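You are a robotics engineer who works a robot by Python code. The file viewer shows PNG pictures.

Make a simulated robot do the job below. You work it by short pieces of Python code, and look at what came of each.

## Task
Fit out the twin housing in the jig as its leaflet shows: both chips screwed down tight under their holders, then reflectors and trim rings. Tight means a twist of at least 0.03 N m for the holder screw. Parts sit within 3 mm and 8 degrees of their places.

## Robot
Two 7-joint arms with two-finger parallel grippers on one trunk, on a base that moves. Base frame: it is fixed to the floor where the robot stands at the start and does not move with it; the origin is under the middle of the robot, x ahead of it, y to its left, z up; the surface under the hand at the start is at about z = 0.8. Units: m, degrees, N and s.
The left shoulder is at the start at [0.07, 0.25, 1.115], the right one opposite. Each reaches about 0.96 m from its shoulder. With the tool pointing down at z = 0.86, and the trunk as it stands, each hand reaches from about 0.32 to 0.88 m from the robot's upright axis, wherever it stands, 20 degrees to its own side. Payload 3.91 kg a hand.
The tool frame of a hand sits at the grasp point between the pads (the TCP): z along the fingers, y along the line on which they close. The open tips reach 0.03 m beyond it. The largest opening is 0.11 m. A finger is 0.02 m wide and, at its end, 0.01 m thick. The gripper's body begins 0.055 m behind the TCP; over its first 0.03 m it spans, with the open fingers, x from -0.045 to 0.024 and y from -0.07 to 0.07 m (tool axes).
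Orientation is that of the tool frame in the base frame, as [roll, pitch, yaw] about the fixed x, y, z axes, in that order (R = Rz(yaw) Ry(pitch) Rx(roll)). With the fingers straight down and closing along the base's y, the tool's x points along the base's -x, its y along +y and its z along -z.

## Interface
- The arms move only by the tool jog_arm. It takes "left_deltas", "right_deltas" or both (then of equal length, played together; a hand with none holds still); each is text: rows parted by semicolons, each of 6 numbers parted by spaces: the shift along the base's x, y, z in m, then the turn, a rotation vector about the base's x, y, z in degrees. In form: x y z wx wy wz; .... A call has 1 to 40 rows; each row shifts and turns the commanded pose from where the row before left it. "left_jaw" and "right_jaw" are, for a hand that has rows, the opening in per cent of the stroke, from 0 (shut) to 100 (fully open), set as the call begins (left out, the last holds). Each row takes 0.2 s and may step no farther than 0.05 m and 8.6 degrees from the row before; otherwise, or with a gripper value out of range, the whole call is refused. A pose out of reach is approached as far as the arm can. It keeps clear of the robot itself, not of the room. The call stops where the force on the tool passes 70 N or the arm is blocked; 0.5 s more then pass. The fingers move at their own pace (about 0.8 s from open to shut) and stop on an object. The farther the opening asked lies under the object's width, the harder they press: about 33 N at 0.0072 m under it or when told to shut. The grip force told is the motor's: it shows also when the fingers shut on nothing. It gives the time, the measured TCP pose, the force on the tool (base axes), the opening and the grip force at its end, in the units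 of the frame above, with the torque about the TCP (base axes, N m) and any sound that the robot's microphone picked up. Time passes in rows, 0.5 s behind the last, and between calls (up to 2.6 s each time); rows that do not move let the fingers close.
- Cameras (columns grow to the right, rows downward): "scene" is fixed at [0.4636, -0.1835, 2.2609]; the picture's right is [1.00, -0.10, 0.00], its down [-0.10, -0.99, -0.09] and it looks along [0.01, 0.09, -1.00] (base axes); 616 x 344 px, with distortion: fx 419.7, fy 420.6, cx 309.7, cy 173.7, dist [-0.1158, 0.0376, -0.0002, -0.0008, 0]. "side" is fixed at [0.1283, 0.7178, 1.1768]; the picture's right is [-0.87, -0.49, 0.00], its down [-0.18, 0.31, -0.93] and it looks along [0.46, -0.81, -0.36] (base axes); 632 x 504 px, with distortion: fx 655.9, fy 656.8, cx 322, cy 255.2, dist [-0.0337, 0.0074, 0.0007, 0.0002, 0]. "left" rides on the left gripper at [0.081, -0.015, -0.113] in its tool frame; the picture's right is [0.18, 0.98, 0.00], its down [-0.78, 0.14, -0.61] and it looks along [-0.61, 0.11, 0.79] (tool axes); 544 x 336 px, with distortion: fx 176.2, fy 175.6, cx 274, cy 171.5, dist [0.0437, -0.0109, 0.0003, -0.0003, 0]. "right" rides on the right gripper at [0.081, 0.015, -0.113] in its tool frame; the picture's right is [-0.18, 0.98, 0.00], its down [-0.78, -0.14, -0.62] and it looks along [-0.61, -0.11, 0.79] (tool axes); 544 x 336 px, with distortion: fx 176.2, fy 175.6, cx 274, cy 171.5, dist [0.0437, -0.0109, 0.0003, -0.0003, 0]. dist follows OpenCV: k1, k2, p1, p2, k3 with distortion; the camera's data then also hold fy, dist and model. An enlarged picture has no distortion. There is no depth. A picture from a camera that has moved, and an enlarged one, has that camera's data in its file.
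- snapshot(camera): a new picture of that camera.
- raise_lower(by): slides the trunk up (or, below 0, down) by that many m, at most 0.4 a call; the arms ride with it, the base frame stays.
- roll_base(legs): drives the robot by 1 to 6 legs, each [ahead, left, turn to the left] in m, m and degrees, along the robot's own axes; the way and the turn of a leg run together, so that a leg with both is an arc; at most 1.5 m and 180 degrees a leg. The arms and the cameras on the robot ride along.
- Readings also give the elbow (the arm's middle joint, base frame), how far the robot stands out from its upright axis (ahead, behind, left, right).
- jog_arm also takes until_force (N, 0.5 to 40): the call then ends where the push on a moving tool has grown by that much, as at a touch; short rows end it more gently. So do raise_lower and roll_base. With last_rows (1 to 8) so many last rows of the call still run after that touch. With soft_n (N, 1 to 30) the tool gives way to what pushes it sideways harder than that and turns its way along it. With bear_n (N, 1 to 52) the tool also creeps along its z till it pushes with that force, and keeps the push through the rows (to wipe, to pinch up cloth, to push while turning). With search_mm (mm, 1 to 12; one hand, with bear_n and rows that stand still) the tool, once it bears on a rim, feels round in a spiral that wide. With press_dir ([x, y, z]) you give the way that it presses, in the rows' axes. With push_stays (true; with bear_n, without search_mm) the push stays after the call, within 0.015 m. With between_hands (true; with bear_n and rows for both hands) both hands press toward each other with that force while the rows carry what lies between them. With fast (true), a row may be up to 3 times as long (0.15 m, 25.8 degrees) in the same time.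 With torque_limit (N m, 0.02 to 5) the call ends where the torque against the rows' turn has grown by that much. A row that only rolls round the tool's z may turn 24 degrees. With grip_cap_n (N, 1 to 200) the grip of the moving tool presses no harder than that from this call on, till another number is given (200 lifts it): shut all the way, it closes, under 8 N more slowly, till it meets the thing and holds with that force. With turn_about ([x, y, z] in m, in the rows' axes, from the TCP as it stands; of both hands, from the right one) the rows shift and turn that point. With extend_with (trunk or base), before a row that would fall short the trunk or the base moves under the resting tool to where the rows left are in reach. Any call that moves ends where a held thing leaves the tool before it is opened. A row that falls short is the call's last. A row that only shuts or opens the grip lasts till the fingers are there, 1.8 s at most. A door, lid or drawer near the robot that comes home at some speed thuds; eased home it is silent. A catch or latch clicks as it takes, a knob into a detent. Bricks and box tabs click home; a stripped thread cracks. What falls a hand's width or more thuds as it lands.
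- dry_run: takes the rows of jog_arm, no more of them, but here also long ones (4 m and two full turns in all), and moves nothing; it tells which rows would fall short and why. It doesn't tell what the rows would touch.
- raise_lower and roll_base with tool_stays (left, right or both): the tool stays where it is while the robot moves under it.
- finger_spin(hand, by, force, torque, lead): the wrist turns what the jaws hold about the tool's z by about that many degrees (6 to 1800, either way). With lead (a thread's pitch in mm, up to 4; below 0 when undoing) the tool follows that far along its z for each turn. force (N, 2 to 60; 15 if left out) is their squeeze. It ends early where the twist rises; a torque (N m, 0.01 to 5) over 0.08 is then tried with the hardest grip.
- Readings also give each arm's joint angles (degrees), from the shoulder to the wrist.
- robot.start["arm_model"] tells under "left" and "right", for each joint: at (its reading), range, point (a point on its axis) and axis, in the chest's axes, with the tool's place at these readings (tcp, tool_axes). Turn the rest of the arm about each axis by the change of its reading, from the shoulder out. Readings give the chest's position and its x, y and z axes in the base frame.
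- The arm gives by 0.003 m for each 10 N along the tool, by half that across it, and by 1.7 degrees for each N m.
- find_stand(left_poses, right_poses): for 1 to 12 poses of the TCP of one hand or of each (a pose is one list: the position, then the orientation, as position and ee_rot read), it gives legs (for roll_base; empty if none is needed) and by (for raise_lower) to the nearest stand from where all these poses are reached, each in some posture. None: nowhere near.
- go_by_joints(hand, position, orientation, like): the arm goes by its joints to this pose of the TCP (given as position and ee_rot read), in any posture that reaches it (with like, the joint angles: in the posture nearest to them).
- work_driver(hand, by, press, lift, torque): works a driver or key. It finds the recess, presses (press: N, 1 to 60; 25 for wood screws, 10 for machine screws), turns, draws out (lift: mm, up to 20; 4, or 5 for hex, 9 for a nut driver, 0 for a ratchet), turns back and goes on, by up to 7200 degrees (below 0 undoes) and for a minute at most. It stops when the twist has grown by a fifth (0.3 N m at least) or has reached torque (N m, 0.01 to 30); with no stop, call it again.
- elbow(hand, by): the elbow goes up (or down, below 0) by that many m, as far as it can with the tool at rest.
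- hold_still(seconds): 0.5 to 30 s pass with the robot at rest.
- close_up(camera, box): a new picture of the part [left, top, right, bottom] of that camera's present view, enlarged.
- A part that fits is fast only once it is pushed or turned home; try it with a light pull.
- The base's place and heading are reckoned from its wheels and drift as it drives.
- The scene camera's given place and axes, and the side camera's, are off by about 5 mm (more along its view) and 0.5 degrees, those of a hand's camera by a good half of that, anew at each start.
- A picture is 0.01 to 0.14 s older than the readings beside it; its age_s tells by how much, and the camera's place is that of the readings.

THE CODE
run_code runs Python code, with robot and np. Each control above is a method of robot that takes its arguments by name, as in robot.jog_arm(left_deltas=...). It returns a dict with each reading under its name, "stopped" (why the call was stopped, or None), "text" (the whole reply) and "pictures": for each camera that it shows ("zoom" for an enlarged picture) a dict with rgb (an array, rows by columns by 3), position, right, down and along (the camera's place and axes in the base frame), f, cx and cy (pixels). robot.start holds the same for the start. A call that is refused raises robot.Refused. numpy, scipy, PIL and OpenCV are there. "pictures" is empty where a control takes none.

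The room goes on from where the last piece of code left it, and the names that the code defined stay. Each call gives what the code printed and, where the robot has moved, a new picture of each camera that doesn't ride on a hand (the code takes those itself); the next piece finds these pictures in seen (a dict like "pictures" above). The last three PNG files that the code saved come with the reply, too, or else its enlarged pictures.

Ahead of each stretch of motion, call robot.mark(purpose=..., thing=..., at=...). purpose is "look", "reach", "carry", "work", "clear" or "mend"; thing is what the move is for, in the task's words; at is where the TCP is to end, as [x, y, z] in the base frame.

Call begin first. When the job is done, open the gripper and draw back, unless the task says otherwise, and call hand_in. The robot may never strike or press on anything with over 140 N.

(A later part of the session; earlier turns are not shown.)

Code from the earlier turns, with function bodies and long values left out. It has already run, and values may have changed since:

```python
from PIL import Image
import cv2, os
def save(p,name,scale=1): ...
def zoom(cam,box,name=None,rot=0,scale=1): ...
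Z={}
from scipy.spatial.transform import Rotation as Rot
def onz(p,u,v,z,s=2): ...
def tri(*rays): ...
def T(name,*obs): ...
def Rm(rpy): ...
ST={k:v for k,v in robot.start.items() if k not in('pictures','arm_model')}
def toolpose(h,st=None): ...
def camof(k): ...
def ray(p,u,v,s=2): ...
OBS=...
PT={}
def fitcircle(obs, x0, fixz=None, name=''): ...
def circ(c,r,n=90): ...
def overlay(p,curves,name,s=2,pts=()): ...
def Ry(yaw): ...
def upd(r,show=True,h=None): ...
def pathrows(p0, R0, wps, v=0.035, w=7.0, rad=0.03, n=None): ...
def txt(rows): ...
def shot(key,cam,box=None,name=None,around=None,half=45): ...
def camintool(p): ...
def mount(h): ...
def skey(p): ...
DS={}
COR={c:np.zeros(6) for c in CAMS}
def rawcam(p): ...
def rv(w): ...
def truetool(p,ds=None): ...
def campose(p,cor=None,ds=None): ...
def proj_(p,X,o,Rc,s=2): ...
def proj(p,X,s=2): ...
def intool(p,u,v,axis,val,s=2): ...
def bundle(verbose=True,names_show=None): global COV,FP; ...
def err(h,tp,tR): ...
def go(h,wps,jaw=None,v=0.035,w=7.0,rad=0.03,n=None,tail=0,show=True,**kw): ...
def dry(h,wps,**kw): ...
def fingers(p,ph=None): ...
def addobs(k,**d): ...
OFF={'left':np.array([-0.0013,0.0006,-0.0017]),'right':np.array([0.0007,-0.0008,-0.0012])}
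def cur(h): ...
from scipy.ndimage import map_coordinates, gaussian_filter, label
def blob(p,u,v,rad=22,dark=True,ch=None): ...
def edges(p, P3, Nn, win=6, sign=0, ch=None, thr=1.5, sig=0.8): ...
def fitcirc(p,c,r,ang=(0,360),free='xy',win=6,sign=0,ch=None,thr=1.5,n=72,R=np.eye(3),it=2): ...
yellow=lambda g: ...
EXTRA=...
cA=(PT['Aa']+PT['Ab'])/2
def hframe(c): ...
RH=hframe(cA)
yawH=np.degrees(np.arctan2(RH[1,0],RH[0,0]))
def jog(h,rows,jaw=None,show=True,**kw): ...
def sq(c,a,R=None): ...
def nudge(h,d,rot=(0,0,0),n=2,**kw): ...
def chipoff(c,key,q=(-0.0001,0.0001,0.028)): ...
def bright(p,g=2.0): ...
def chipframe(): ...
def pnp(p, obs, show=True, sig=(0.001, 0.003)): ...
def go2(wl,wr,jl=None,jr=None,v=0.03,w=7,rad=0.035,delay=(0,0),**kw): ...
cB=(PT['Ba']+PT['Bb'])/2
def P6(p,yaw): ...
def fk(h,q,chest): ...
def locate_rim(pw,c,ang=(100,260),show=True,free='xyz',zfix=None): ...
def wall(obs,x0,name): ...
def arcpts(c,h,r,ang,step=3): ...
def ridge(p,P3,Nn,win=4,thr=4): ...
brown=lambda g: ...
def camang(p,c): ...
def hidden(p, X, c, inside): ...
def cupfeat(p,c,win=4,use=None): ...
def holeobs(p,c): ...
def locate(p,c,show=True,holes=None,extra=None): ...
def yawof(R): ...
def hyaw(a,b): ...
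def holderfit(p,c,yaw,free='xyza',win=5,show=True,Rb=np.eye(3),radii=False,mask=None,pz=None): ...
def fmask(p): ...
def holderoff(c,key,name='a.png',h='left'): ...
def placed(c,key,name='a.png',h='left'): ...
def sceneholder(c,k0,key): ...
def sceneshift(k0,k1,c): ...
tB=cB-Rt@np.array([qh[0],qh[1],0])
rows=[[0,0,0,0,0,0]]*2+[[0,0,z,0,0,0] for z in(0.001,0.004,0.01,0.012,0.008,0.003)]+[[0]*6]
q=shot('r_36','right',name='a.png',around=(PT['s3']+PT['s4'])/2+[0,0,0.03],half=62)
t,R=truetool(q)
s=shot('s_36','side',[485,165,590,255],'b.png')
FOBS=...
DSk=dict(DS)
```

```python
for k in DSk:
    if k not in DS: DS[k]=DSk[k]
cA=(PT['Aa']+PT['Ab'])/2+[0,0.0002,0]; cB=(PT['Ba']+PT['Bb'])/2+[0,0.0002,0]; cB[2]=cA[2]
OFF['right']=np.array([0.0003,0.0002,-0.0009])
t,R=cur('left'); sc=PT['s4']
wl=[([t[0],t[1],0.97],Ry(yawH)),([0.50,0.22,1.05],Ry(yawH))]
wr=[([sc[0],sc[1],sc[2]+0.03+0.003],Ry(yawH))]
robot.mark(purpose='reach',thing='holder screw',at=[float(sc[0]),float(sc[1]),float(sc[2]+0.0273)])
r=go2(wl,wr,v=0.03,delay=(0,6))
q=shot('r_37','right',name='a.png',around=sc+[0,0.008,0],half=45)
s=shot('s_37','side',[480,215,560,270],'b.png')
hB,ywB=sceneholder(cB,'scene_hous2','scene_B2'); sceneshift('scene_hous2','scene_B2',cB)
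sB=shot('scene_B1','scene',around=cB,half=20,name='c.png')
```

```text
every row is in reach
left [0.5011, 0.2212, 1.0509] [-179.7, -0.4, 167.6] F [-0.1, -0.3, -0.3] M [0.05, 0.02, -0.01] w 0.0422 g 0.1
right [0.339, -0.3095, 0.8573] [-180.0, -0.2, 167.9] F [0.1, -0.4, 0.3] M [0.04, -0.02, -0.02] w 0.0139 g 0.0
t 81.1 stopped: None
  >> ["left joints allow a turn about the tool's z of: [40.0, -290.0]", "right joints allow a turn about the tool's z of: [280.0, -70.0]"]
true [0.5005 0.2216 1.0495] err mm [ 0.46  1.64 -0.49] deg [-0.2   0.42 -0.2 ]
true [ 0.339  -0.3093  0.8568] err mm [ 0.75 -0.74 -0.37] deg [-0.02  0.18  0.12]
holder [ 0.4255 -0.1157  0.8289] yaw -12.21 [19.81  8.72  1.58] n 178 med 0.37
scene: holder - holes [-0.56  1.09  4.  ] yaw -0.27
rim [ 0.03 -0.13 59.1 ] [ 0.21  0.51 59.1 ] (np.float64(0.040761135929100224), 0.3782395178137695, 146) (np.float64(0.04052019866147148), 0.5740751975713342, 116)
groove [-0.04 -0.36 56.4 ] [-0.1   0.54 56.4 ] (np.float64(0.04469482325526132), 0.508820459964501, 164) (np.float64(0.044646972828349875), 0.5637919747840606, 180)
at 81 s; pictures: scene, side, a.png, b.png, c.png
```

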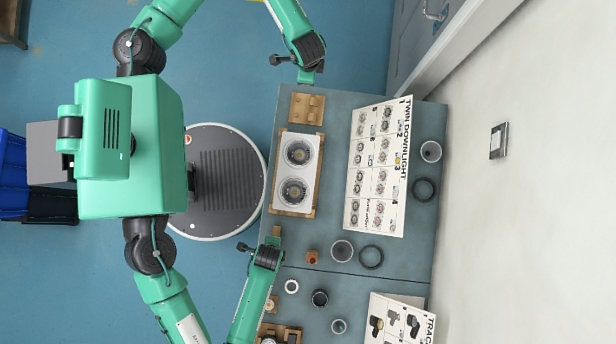

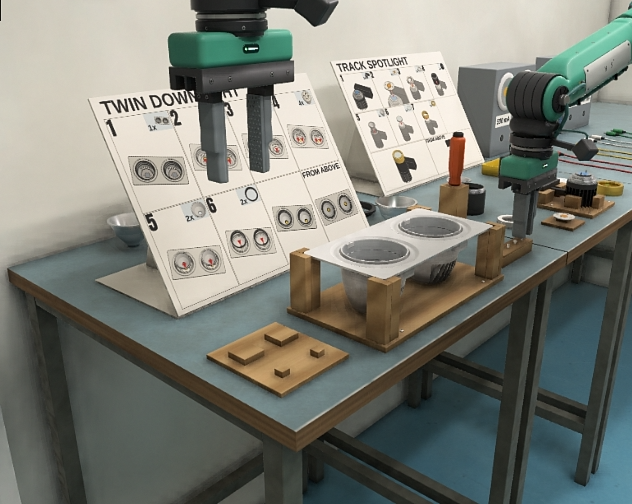

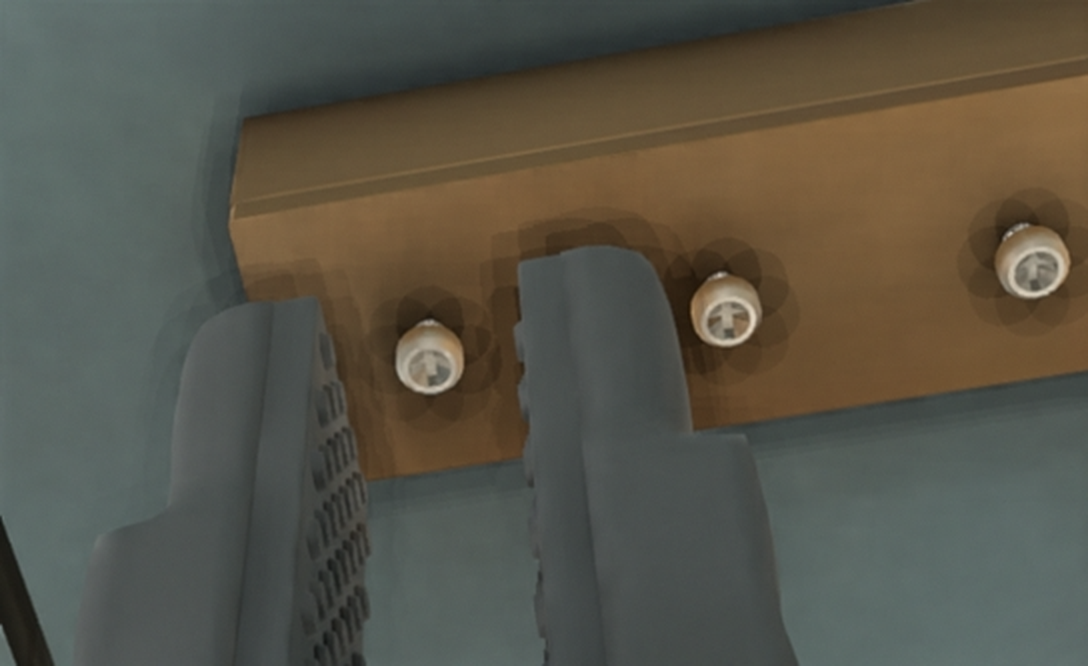

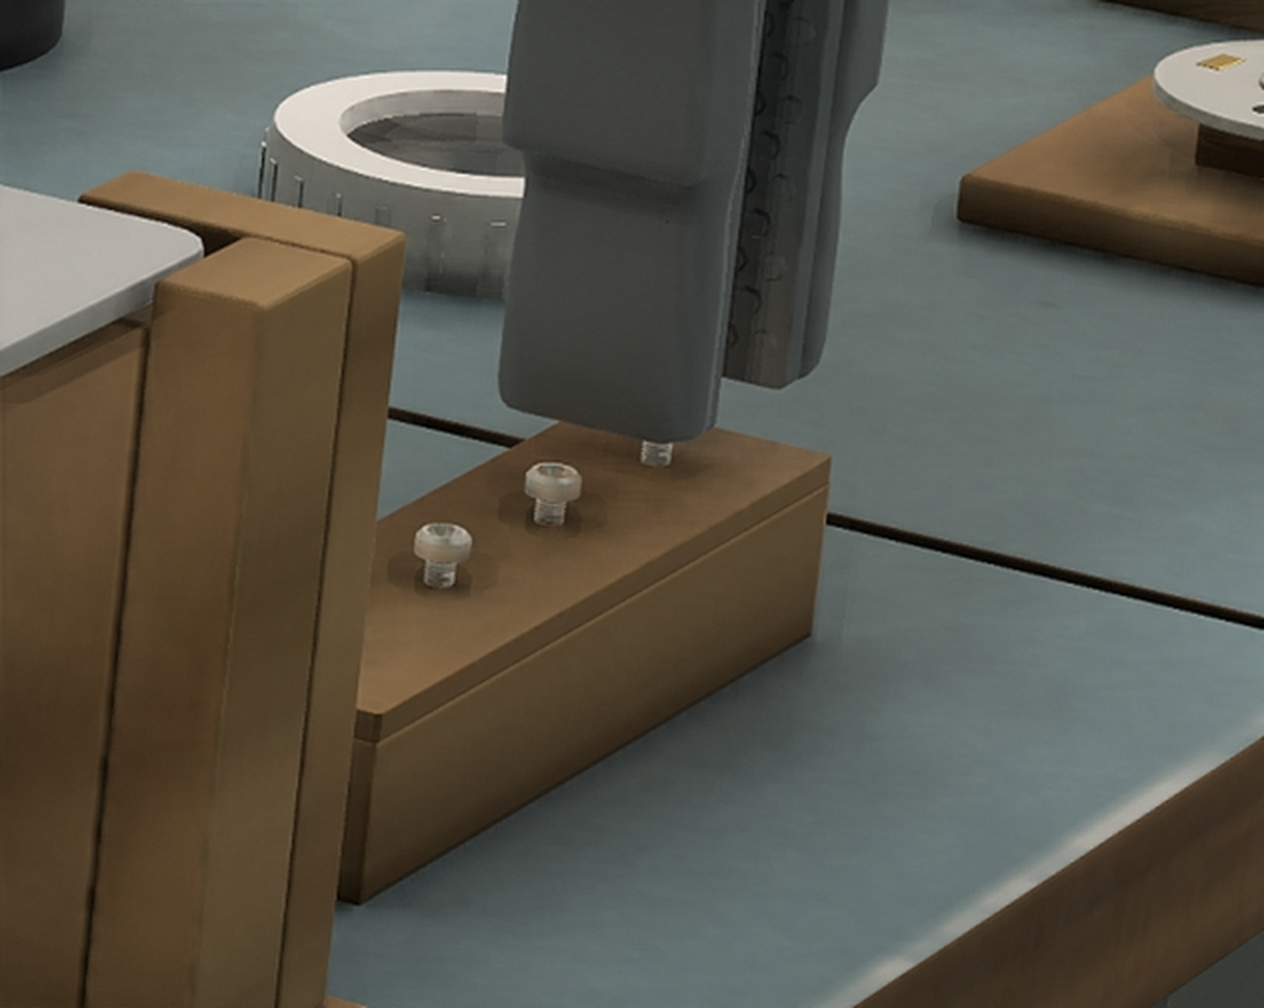

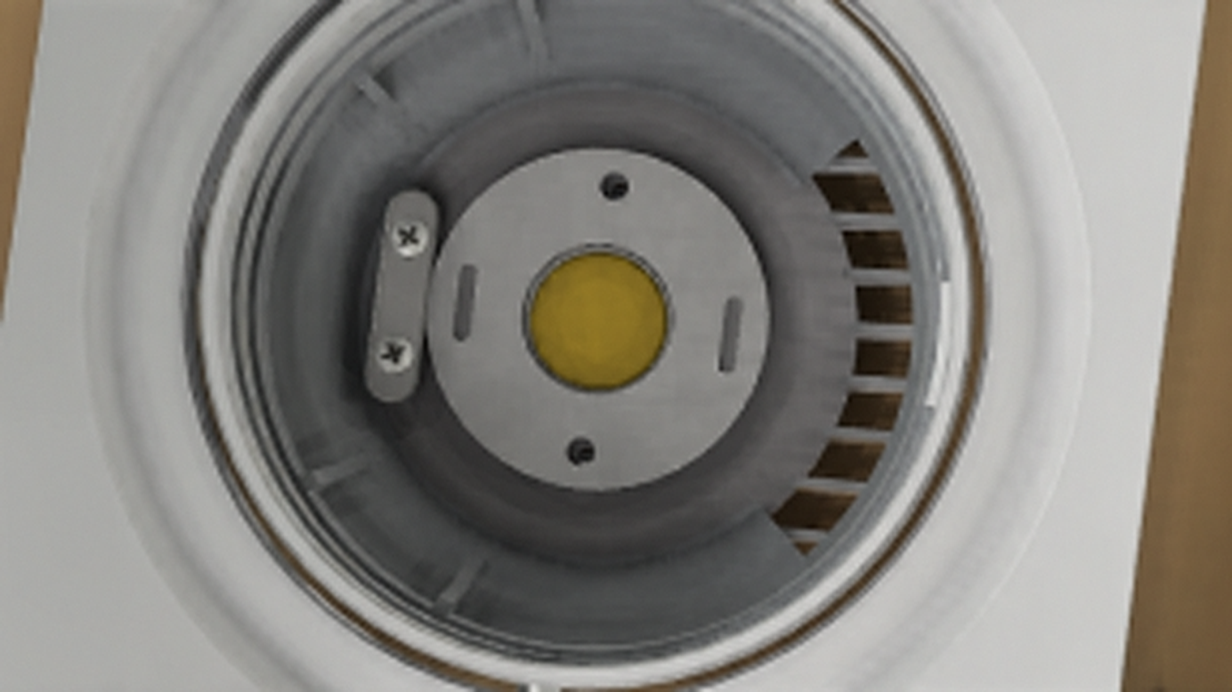

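```python
cA=cA+0.0006*RH[:,1]; cB=cB+0.0006*RH[:,1]
addobs('r_37',s4=(430,368),s3=(727,320),s2=(1035,272),rack1=(229,222))
addobs('s_37',s2=(443,531),s3=(553,471),rack1=(831,457))
FOBS+=[('r_37',317,296,1,-1,'r_37'),('r_37',518,263,1,1,'r_37'),('s_37',781,389,1,-1,'r_37'),('s_37',718,423,1,1,'r_37')]
bundle(names_show=['s1','s2','s3','s4','rack1'])
q=Z['r_37']; t,R=truetool(q); print('screw top in tool',R.T@(PT['s4']-t), 'base',PT['s4']-(t+R@[0,0,.0272]))
overlay(Z['s_37'],fingers(Z['s_37'],q),'a.png'); overlay(q,fingers(q)+[circ(PT['s4'],.002),circ(PT['s4']-[0,0,.001],.00275),circ(PT['s4']-[0,0,.0024],.00275),circ(PT['s4']-[0,0,.0054],.0015)],'b.png')
```

```text
rms 0.5944171313645632 FP [0.0097 0.0008 0.03  ]
scene [ 2.2 -0.8  0.6] [-0.06  0.21 -0.5 ]
side [-0.6  1.5  0.5] [-0.01 -0.14 -0.1 ]
left [ 0.6 -0.9  3.1] [ 0.1  -0.03 -0.18]
right [-1.  -0.2 -5.4] [ 0.11 -0.07  0.12]
  l_4 [ 0.8 -0.5  0.3] [-0.03 -0.03 -0.01]  true-reading [-1.  -1.  -1.7] [ 0.01  0.01 -0.16]
  l_1y [-0.2  0.5 -0. ] [ 0.04 -0.11  0.01]  true-reading [-1.6  0.2 -2.1] [ 0.11 -0.01  0.03]
  l_2 [ 0.5 -0.5  0.1] [-0.    0.13  0.  ]  true-reading [-1.1  0.9 -1.4] [ 0.06 -0.02 -0.07]
  l_3 [-0.2 -0.4  0. ] [-0.01  0.   -0.01]  true-reading [-0.8 -0.7 -2.9] [ 0.16  0.04 -0.05]
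  l_19 [ 0.1 -0.2 -0.1] [ 0.04  0.01 -0.02]  true-reading [-1.  -1.1 -1.6] [0.12 0.09 0.03]
  l_f2 [0.2 0.3 0.3] [0.02 0.07 0.03]  true-reading [-1.4  0.9 -1.5] [-0.06 -0.12 -0.11]
  l_9 [0.1 0.3 0.4] [-0.02 -0.1   0.13]  true-reading [-1.4 -0.3 -1.4] [ 0.06 -0.11  0.09]
  r_36 [-1.2 -0.4 -0.7] [-0.06  0.16  0.04]  true-reading [ 0.2  0.7 -1.7] [-0.01 -0.01  0.04]
  r_37 [0.1 1.1 0.1] [ 0.06 -0.02 -0.02]  true-reading [-0.4  1.3  0.1] [-0.09 -0.05  0.1 ]
  r_f1 [-0.3  0.1 -0.1] [ 0.06 -0.06 -0.02]  true-reading [ 1.2 -0.7 -1.1] [ 0.06 -0.06  0.01]
  r_4 [-0.2 -0.3 -0.2] [-0.06  0.02  0.02]  true-reading [-0.5 -0.   0.7] [-0.07  0.07 -0.04]
big [(('c2a', 's_chip'), -3.3), (('f', 's_36', 1, -1), 3.0)]
s1 [ 0.3535 -0.2388  0.8242] [0.5 0.5 0.6]
s2 [ 0.3484 -0.2621  0.8242] [0.5 0.5 0.6]
s3 [ 0.3433 -0.2855  0.8242] [0.6 0.5 0.6]
s4 [ 0.3383 -0.3089  0.8242] [0.6 0.6 0.6]
rack1 [ 0.3228 -0.3198  0.8187] [0.6 0.6 0.6]
screw top in tool [ 0.0001 -0.0007  0.0332] base [-0.0003 -0.0007 -0.006 ]
at 81 s; pictures: a.png, b.png
```

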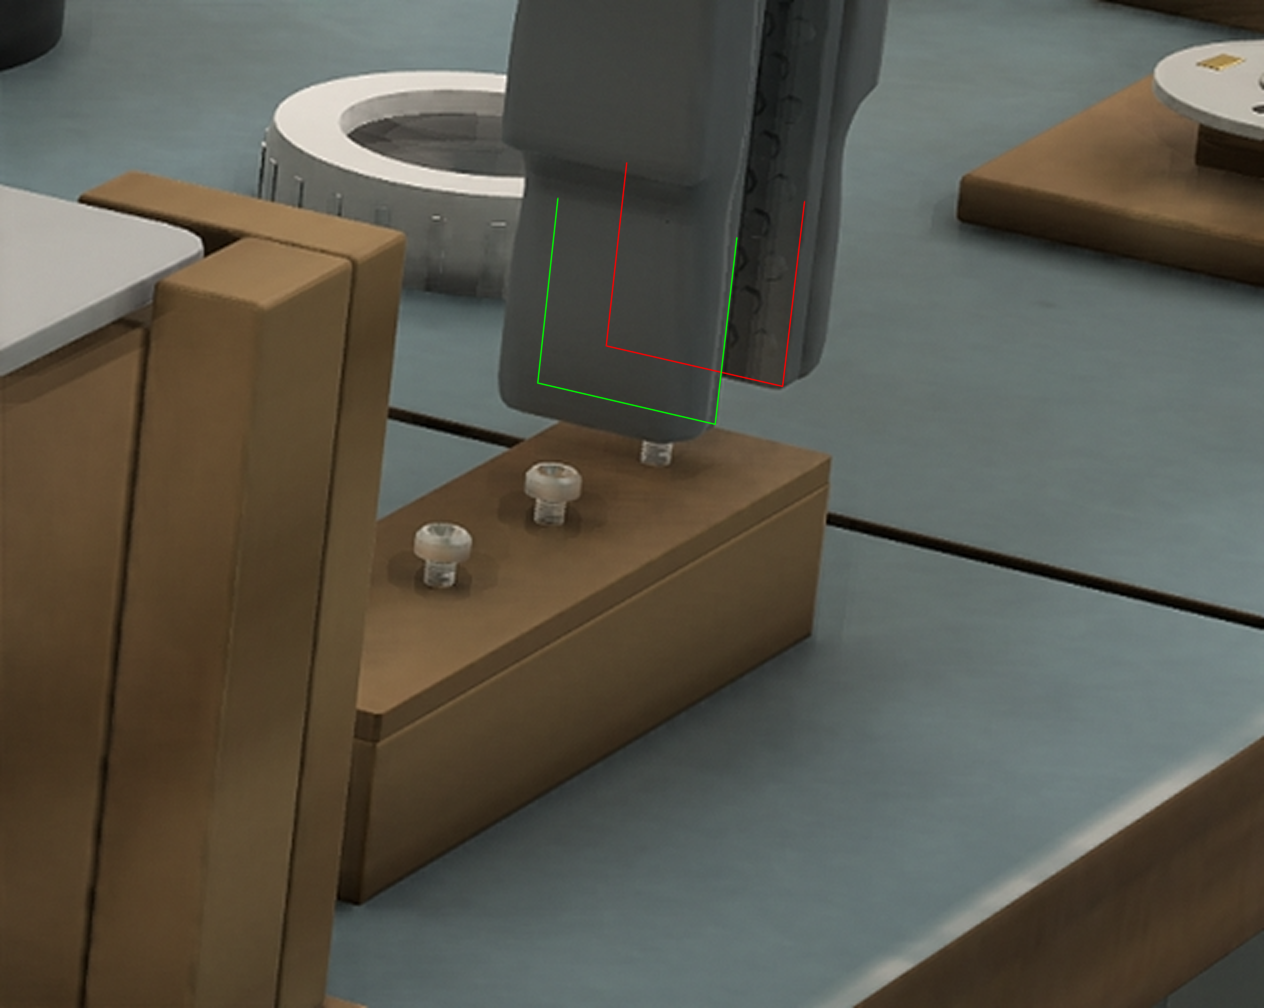

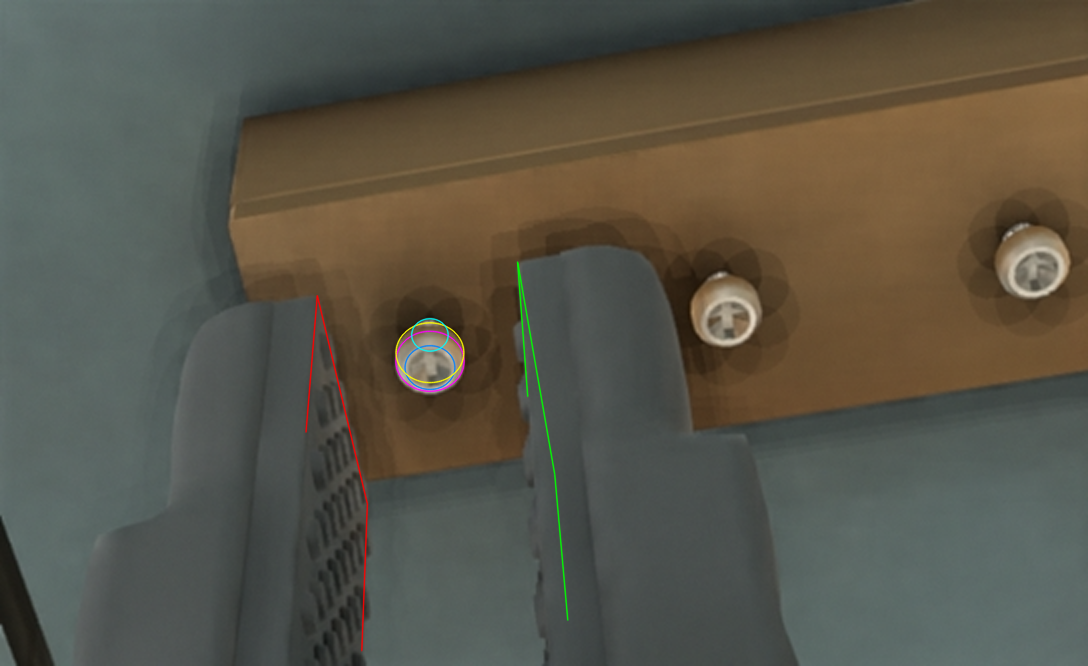

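```python
def step(h,mm,rot=(0,0,0),settle=2,**kw):
    d=np.array(mm,float)*1e-3; L=np.abs(mm).max(); fr=[1.] if L<=1.5 else ([.5,.5] if L<=3 else [.3,.4,.3] if L<=8 else [.15,.3,.3,.17,.08])
    rows=[list(d*f)+list(np.array(rot)*f) for f in fr]+[[0]*6]*settle
    return jog(h,rows,**kw)
def ringfit(p,X,r=0.00205,R=np.eye(3),ang=(0,360),rad=14):
    # bright ring on a screw's top: search its centre in the picture
    g=gaussian_filter(p['rgb'].astype(float).min(2),0.5); A=np.radians(np.linspace(ang[0],ang[1],48,endpoint=False)); N=np.stack([np.cos(A),np.sin(A),0*A],1)@R.T
    a,b,c=[proj(p,X+rr*N)/2-.5 for rr in(r,r-.0005,r+.0006)]
    def sc(d):
        f=lambda q:map_coordinates(g,[q[:,1]+d[1],q[:,0]+d[0]],order=1)
        return np.mean(np.minimum(f(a)-f(b),40)+np.minimum(f(a)-f(c),40))
    best=max(((sc((x,y)),x,y) for x in np.arange(-rad,rad+.1,.5) for y in np.arange(-rad,rad+.1,.5)))
    best=max(((sc((x,y)),x,y) for x in best[1]+np.arange(-.5,.51,.1) for y in best[2]+np.arange(-.5,.51,.1)))
    return proj(p,X)+2*np.array(best[1:]),best[0]
for n in('s4','s3','s2'): print(n,ringfit(Z['r_37'],PT[n]),OBS[n][-1] if OBS[n][-1][0]=='r_37' else OBS[n][-2])
step('right',(0,-1,-6))
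q=shot('r_38','right',around=PT['s4']+[0,0.008,0],half=45)
ob=[(PT[n],*ringfit(q,PT[n])[0]) for n in('s4','s2')]; print(ob)
t,R=pnp(q,ob); print('screw top in tool',R.T@(PT['s4']-t))
s=shot('s_38','side',[480,215,560,270])
overlay(s,fingers(s,q),'a.png'); overlay(q,fingers(q)+[circ(PT[n],.002) for n in('s4','s3','s2')],'b.png')
```

```text
s4 (array([429.7669, 368.9545]), np.float64(68.97024177590485)) ('r_37', 430, 368)
s3 (array([729.1366, 320.9573]), np.float64(78.286137041482)) ('r_37', 727, 320)
s2 (array([1036.2301,  271.9361]), np.float64(79.21087480895731)) ('r_37', 1035, 272)
right [0.3383, -0.3084, 0.8528] [-180.0, -0.2, 167.9] F [-0.3, 0.1, 1.1] M [0.0, 0.0, 0.02] w 0.0139 g 0.0
t 82.1 stopped: None
  >> ["right joints allow a turn about the tool's z of: [280.0, -70.0]"]
[(array([ 0.3383, -0.3089,  0.8242]), np.float64(441.70783090135154), np.float64(362.63228338136486)), (array([ 0.3484, -0.2621,  0.8242]), np.float64(1054.5868993446995), np.float64(265.8021265390086))]
pnp [-0.56  0.05  0.23] [ 0.04  0.   -0.05] res [-0.1 -0.2  0.1  0.1]
screw top in tool [0.0003 0.     0.0268]
at 82 s; pictures: scene, side, a.png, b.png
```

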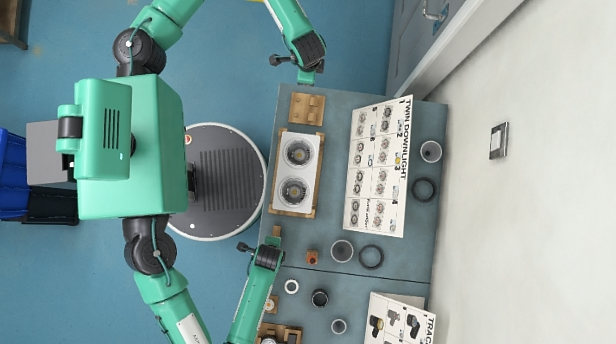

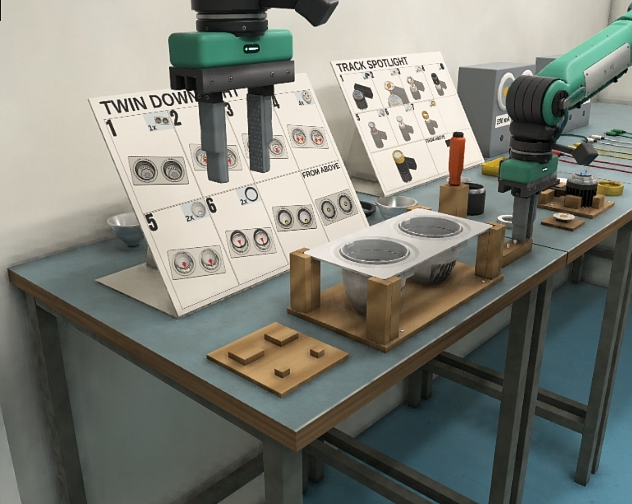

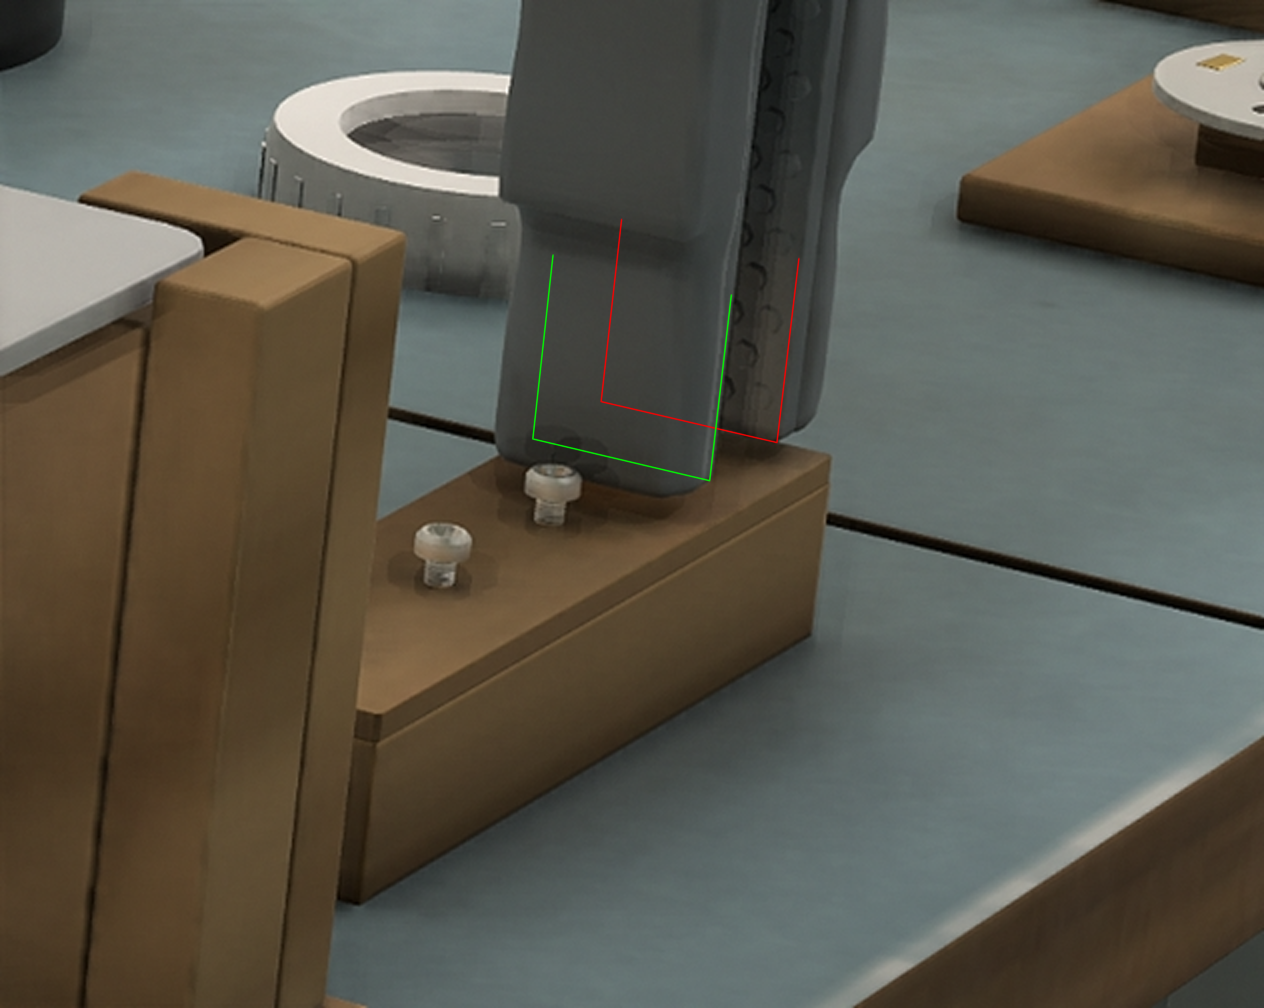

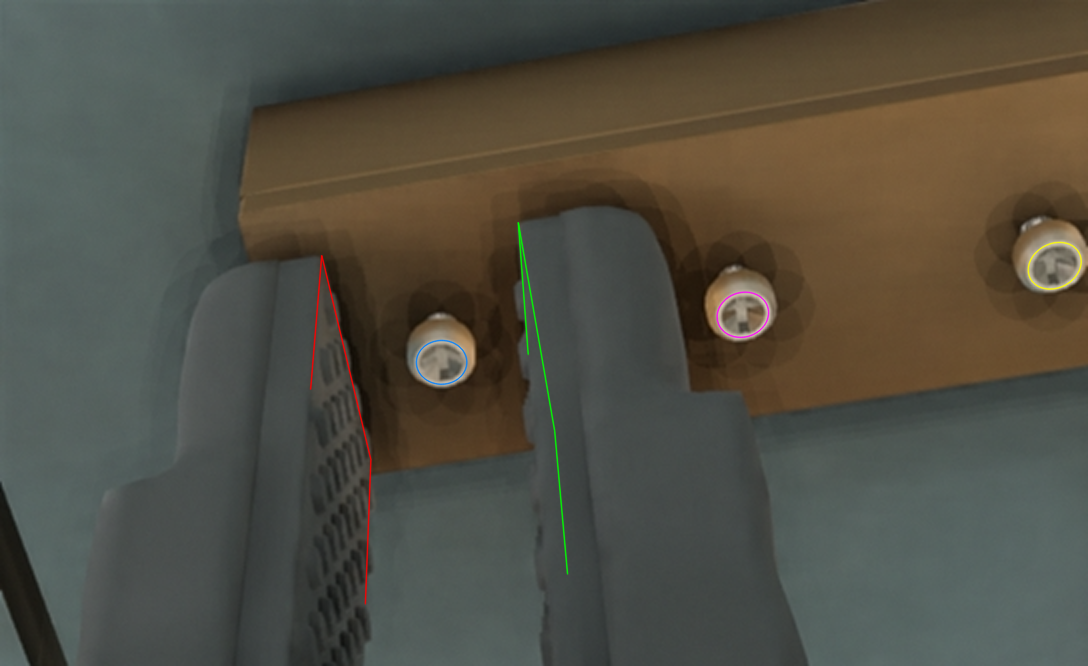

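```python
r=jog('right',np.zeros((3,6)),jaw=0,grip_cap_n=14)
q=shot('r_39','right',around=PT['s4']+[0,0.008,0],half=45,name='a.png')
```

```text
right [0.3385, -0.3082, 0.8526] [179.9, 0.2, 168.0] F [0.0, 1.0, -0.5] M [0.03, -0.02, 0.01] w 0.0047 g 13.6
t 83.5 stopped: None
  >> ["right joints allow a turn about the tool's z of: [280.0, -70.0]"]
at 84 s; pictures: scene, side, a.png
```

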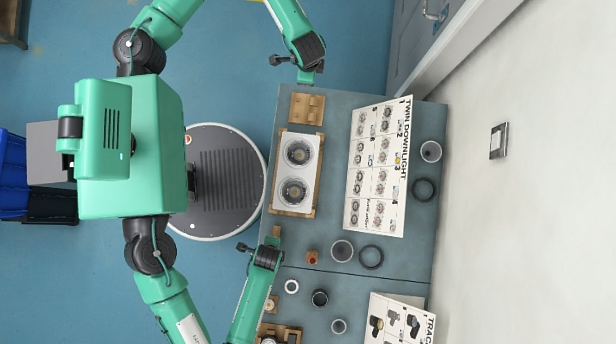

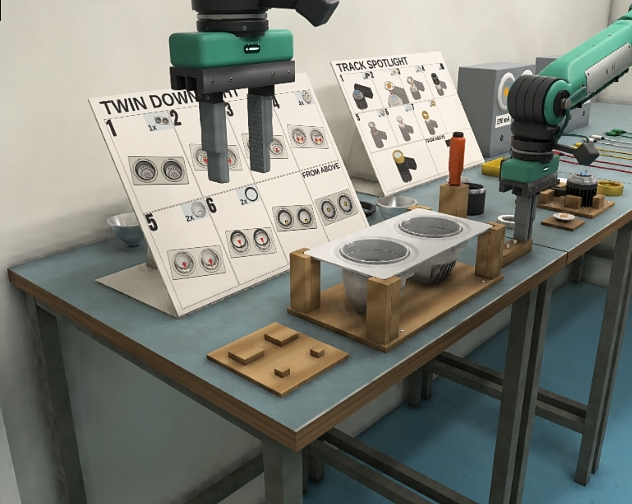

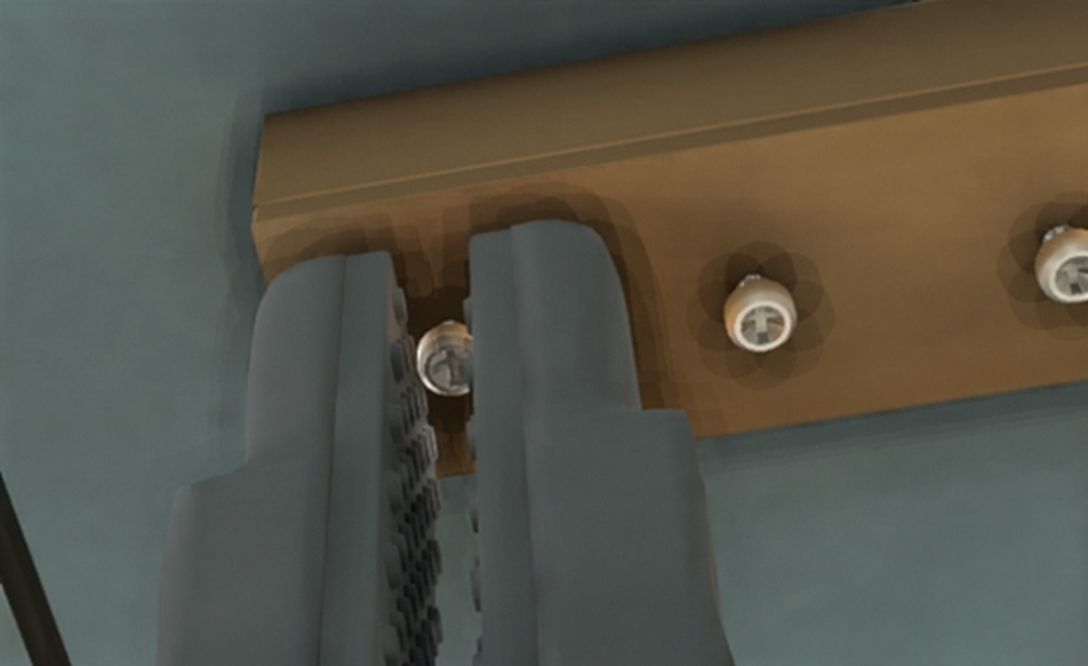

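```python
def holepos(c,s): return c+s*0.01549*RH[:,1]
t,R=cur('right'); H=holepos(cA,-1)
robot.mark(purpose='carry',thing='holder screw',at=[float(H[0]),float(H[1]),float(H[2]+0.035)])
p0,R0_=cur('right')
rows=np.vstack([[[0,0,0.001,0,0,0],[0,0,0.003,0,0,0]],pathrows(p0+[0,0,0.004],R0_,[([t[0],t[1],0.94],R0_),([H[0],H[1],0.945],R0_),([H[0],H[1],0.932],R0_)],v=0.03,rad=0.035),np.zeros((1,6))])
print(robot.dry_run(right_deltas=txt(rows))['text'])
jog('right',rows)
t,R=cur('right')
q=shot('r_40','right',around=t+R@[0,0,0.03],half=45,name='a.png')
s=shot('s_40','side',around=t+R@[0,0,0.028],half=30,name='b.png')
qw=shot('r_40w','right',around=cA+[0,0,0.03],half=60,name='c.png')
```

```text
every row is in reach
right [0.4494, -0.0086, 0.9313] [179.9, 0.2, 168.0] F [0.2, -0.2, -0.5] M [0.03, 0.02, -0.02] w 0.0047 g 14.0
t 88.1 stopped: None
  >> ["right joints allow a turn about the tool's z of: [260.0, -90.0]"]
at 88 s; pictures: scene, side, a.png, b.png, c.png
```

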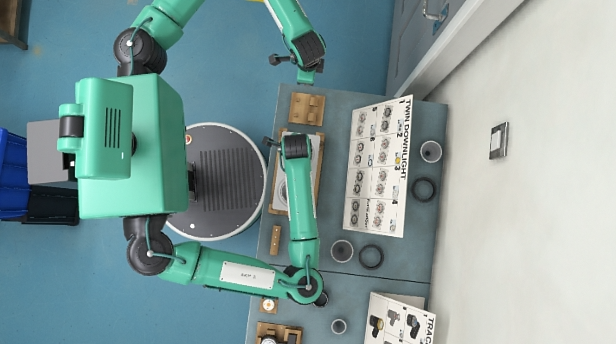

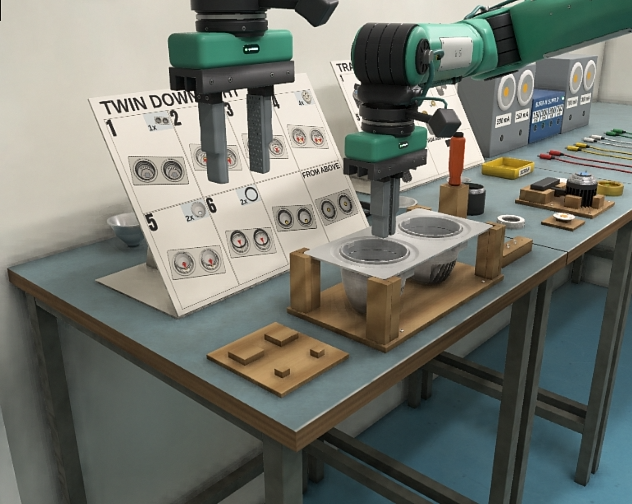

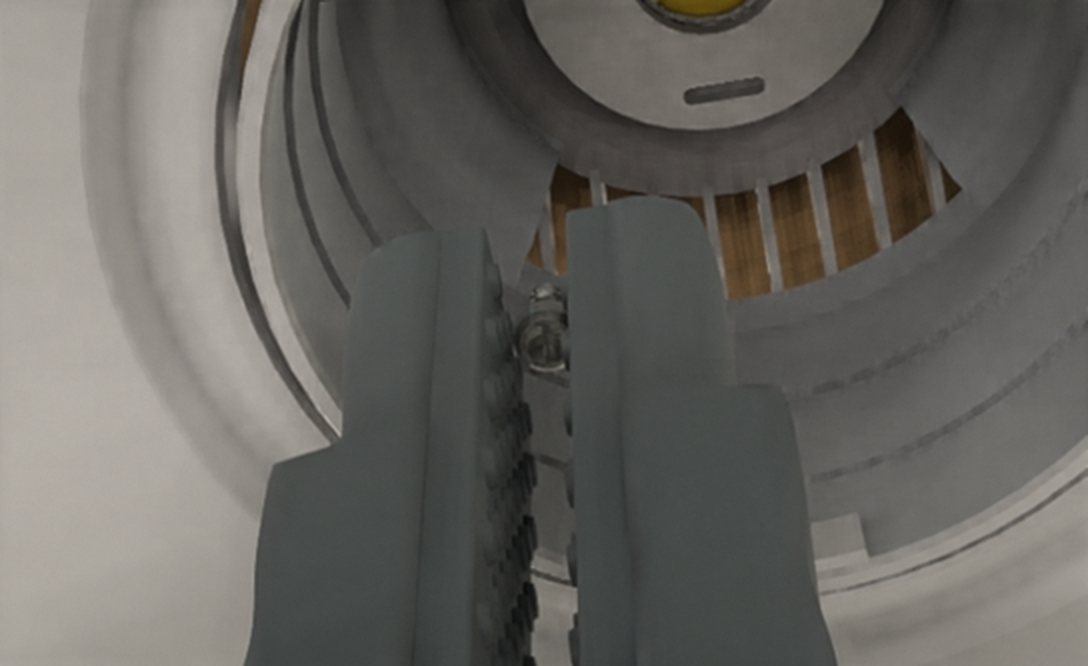

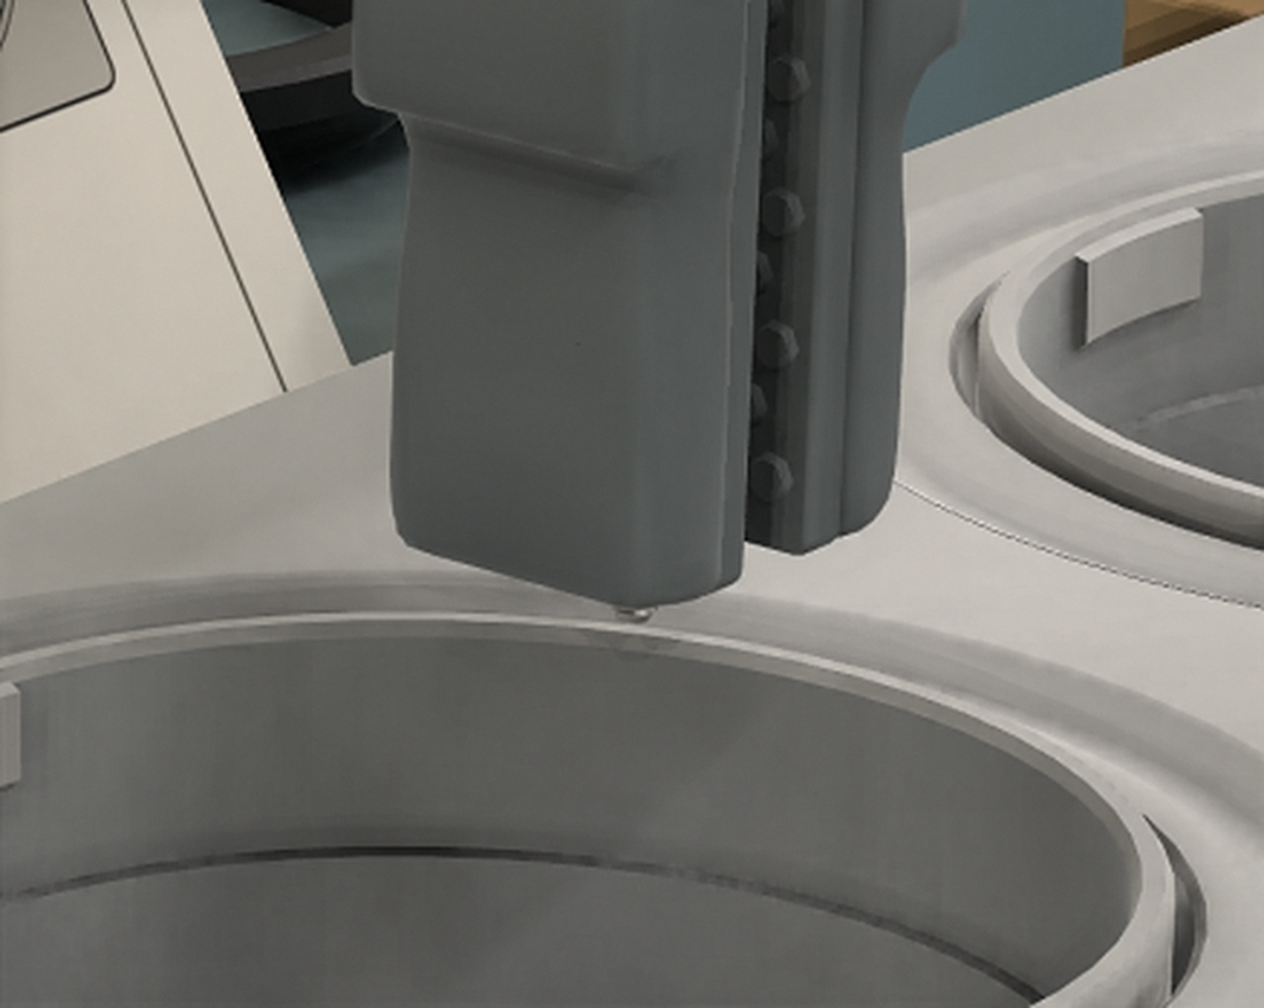

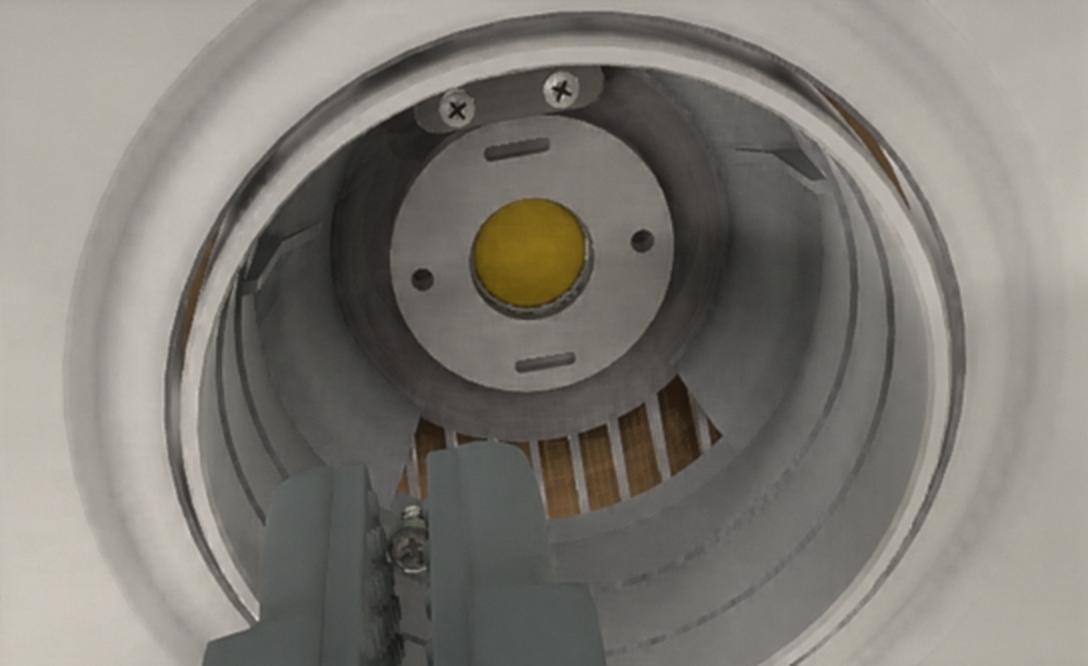

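```python
q=Z['r_40']; qw=Z['r_40w']; s=Z['s_40']
t,R=locate([qw,q],cA)
hcA,hyA,m=holderfit(qw,cA+[0,0,.004],yawH,free='xya'); print('holder',RH.T@(hcA-cA)*1000,hyA-yawH)
print(holderfit(qw,cA+[0,0,.004],yawH)[0]-cA)
def tcirc(t,R,q,r,ax=None): 
    a=np.linspace(0,2*np.pi,40); return t+(np.array(q)+r*np.stack([np.cos(a),np.sin(a),0*a],1))@R.T
def crop(p,curves,X,name,half=40,k=5,gain=1.0):
    u,v=proj(p,X,1); x0,y0=int(u-half),int(v-half*.75); im=np.clip(p['rgb'][max(y0,0):y0+int(1.5*half),max(x0,0):x0+2*half]*gain,0,255).astype(np.uint8); x0=max(x0,0); y0=max(y0,0)
    im=cv2.resize(im,None,fx=k,fy=k,interpolation=cv2.INTER_CUBIC); im2=im.copy(); cols=[(255,0,0),(0,255,0),(0,128,255),(255,0,255),(255,255,0),(0,255,255)]
    for i,c in enumerate(curves):
        uv=(proj(p,np.array(c),1)-[x0,y0])*k-.5; cv2.polylines(im2,[np.round(uv*16).astype(np.int32)],False,cols[i%6],1,cv2.LINE_AA,4)
    Image.fromarray(np.hstack([im,im2])).save(name); return x0,y0,k
qs=np.array([0.0003,0,0.0268])
mod=lambda qs,L=0.0084:[tcirc(t,R,qs,.00205),tcirc(t,R,qs+[0,0,.0024],.00275),tcirc(t,R,qs+[0,0,L-.0004],.0015),tcirc(t,R,qs+[0,0,L],.0012)]
print(crop(q,mod(qs),t+R@(qs+[0,0,.003]),'a.png',half=40,k=8,gain=2))
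print(crop(s,mod(qs)+fingers(s,q),t+R@(qs+[0,0,.004]),'b.png',half=110,k=3,gain=1.3))
```

```text
locate [-1.6 -0.2 -0.6] [ 0.07 -0.22  0.  ] n 241 med 0.42
holder [0.4528 0.0099 0.8289] yaw -12.22 [19.81  8.72  1.58] n 178 med 0.25
holder [-0.2667  0.165   4.    ] -0.051840720778876914
holder [0.453  0.0098 0.8284] yaw -12.22 [19.81  8.72  1.58] n 178 med 0.15
[-0.      0.0002  0.0035]
(233, 132, 8)
(211, 195, 3)
at 88 s; pictures: a.png, b.png
```

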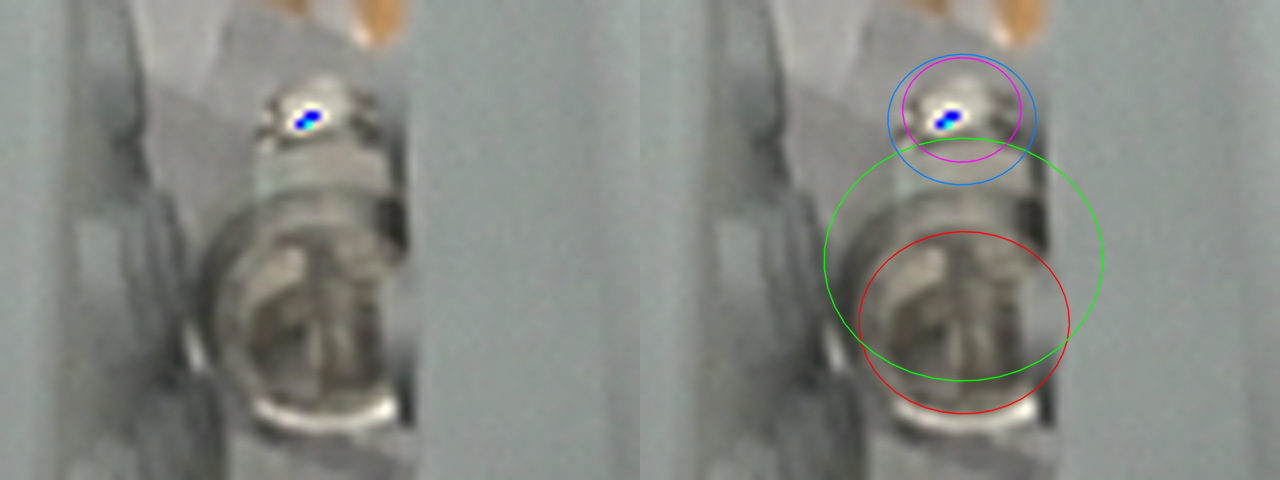

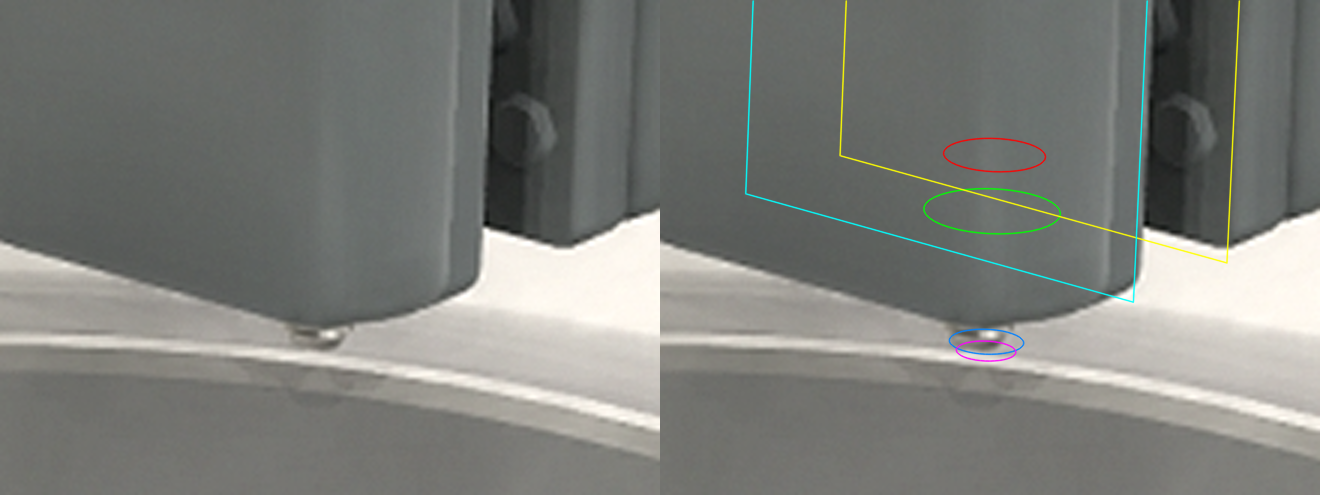

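```python
qtip=np.array([0.0,0.0,0.0352])
def hhole(hc,hy,s): return hc+s*0.01549*rv([0,0,np.radians(hy)])[:,1]
H=hhole(hcA,hyA,-1); d=np.round((H+[0,0,0.0025]-(t+R@qtip))*1000); print(d)
rows=[[d[0]*a*1e-3,d[1]*a*1e-3,d[2]*b*1e-3,0,0,0] for a,b in zip((.3,.4,.3,0,0,0),(.1,.22,.27,.22,.13,.06))]+[[0]*6]*3
jog('right',rows)
def screwoff(c,s,key,name='a.png',hfix=None):
    pw=shot(key+'w','right',around=c+[0,0,0.045]+s*0.004*RH[:,1],half=100); p=shot(key,'right',around=c+[0,0,0.004]+s*0.006*RH[:,1],half=45)
    t,R=locate([pw,p],c)
    mk=lambda X:hidden(p,X,c,True)|(np.linalg.norm((X-holepos(c,s))[:,:2],axis=1)<0.004)
    hc,hy,m=holderfit(p,c+[0,0,.0036],yawH,mask=mk,pz=0.0003)
    H=hhole(hc,hy,s); tip=t+R@qtip
    print('holder',np.round(RH.T@(hc-c)*1000,2),'yaw %.2f'%(hy-yawH),'| tip-hole base mm',np.round((tip-H)*1000,2),'| tip-tapped',np.round((tip-holepos(c,s))*1000,2),'tilt',np.round(np.degrees(Rot.from_matrix(R@Ry(yawof(R)).T).as_rotvec()),2))
    crop(p,[circ(H,.0016),tcirc(t,R,qtip,.001),tcirc(t,R,qtip-[0,0,.0084],.00205)],tip+[0,0,.002],name,half=45,k=7,gain=1.8)
    save(bright(p,1.5),'b.png',2)
    return tip-H,tip-holepos(c,s)
e,e2=screwoff(cA,-1,'r_41')
```

```text
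[  0.   2. -63.]
right [0.4497, -0.0049, 0.8705] [180.0, 0.2, 168.0] F [0.5, -0.3, 0.3] M [-0.03, 0.01, 0.03] w 0.0047 g 13.9
t 90.0 stopped: None
  >> ["right joints allow a turn about the tool's z of: [270.0, -100.0]"]
locate [-0.7 -0.4 -0.3] [-1.3  0.4  0. ] n 117 med 1.21
holder [0.4543 0.009  0.8269] yaw -11.97 [19.81  8.72  1.58] n 77 med 0.39
holder [ 1.38 -0.31  1.99] yaw 0.20 | tip-hole base mm [-1.41  0.15  5.64] | tip-tapped [-0.07 -0.46  7.63] tilt [-1.22  0.24  0.  ]
at 90 s; pictures: scene, side, a.png, b.png
```

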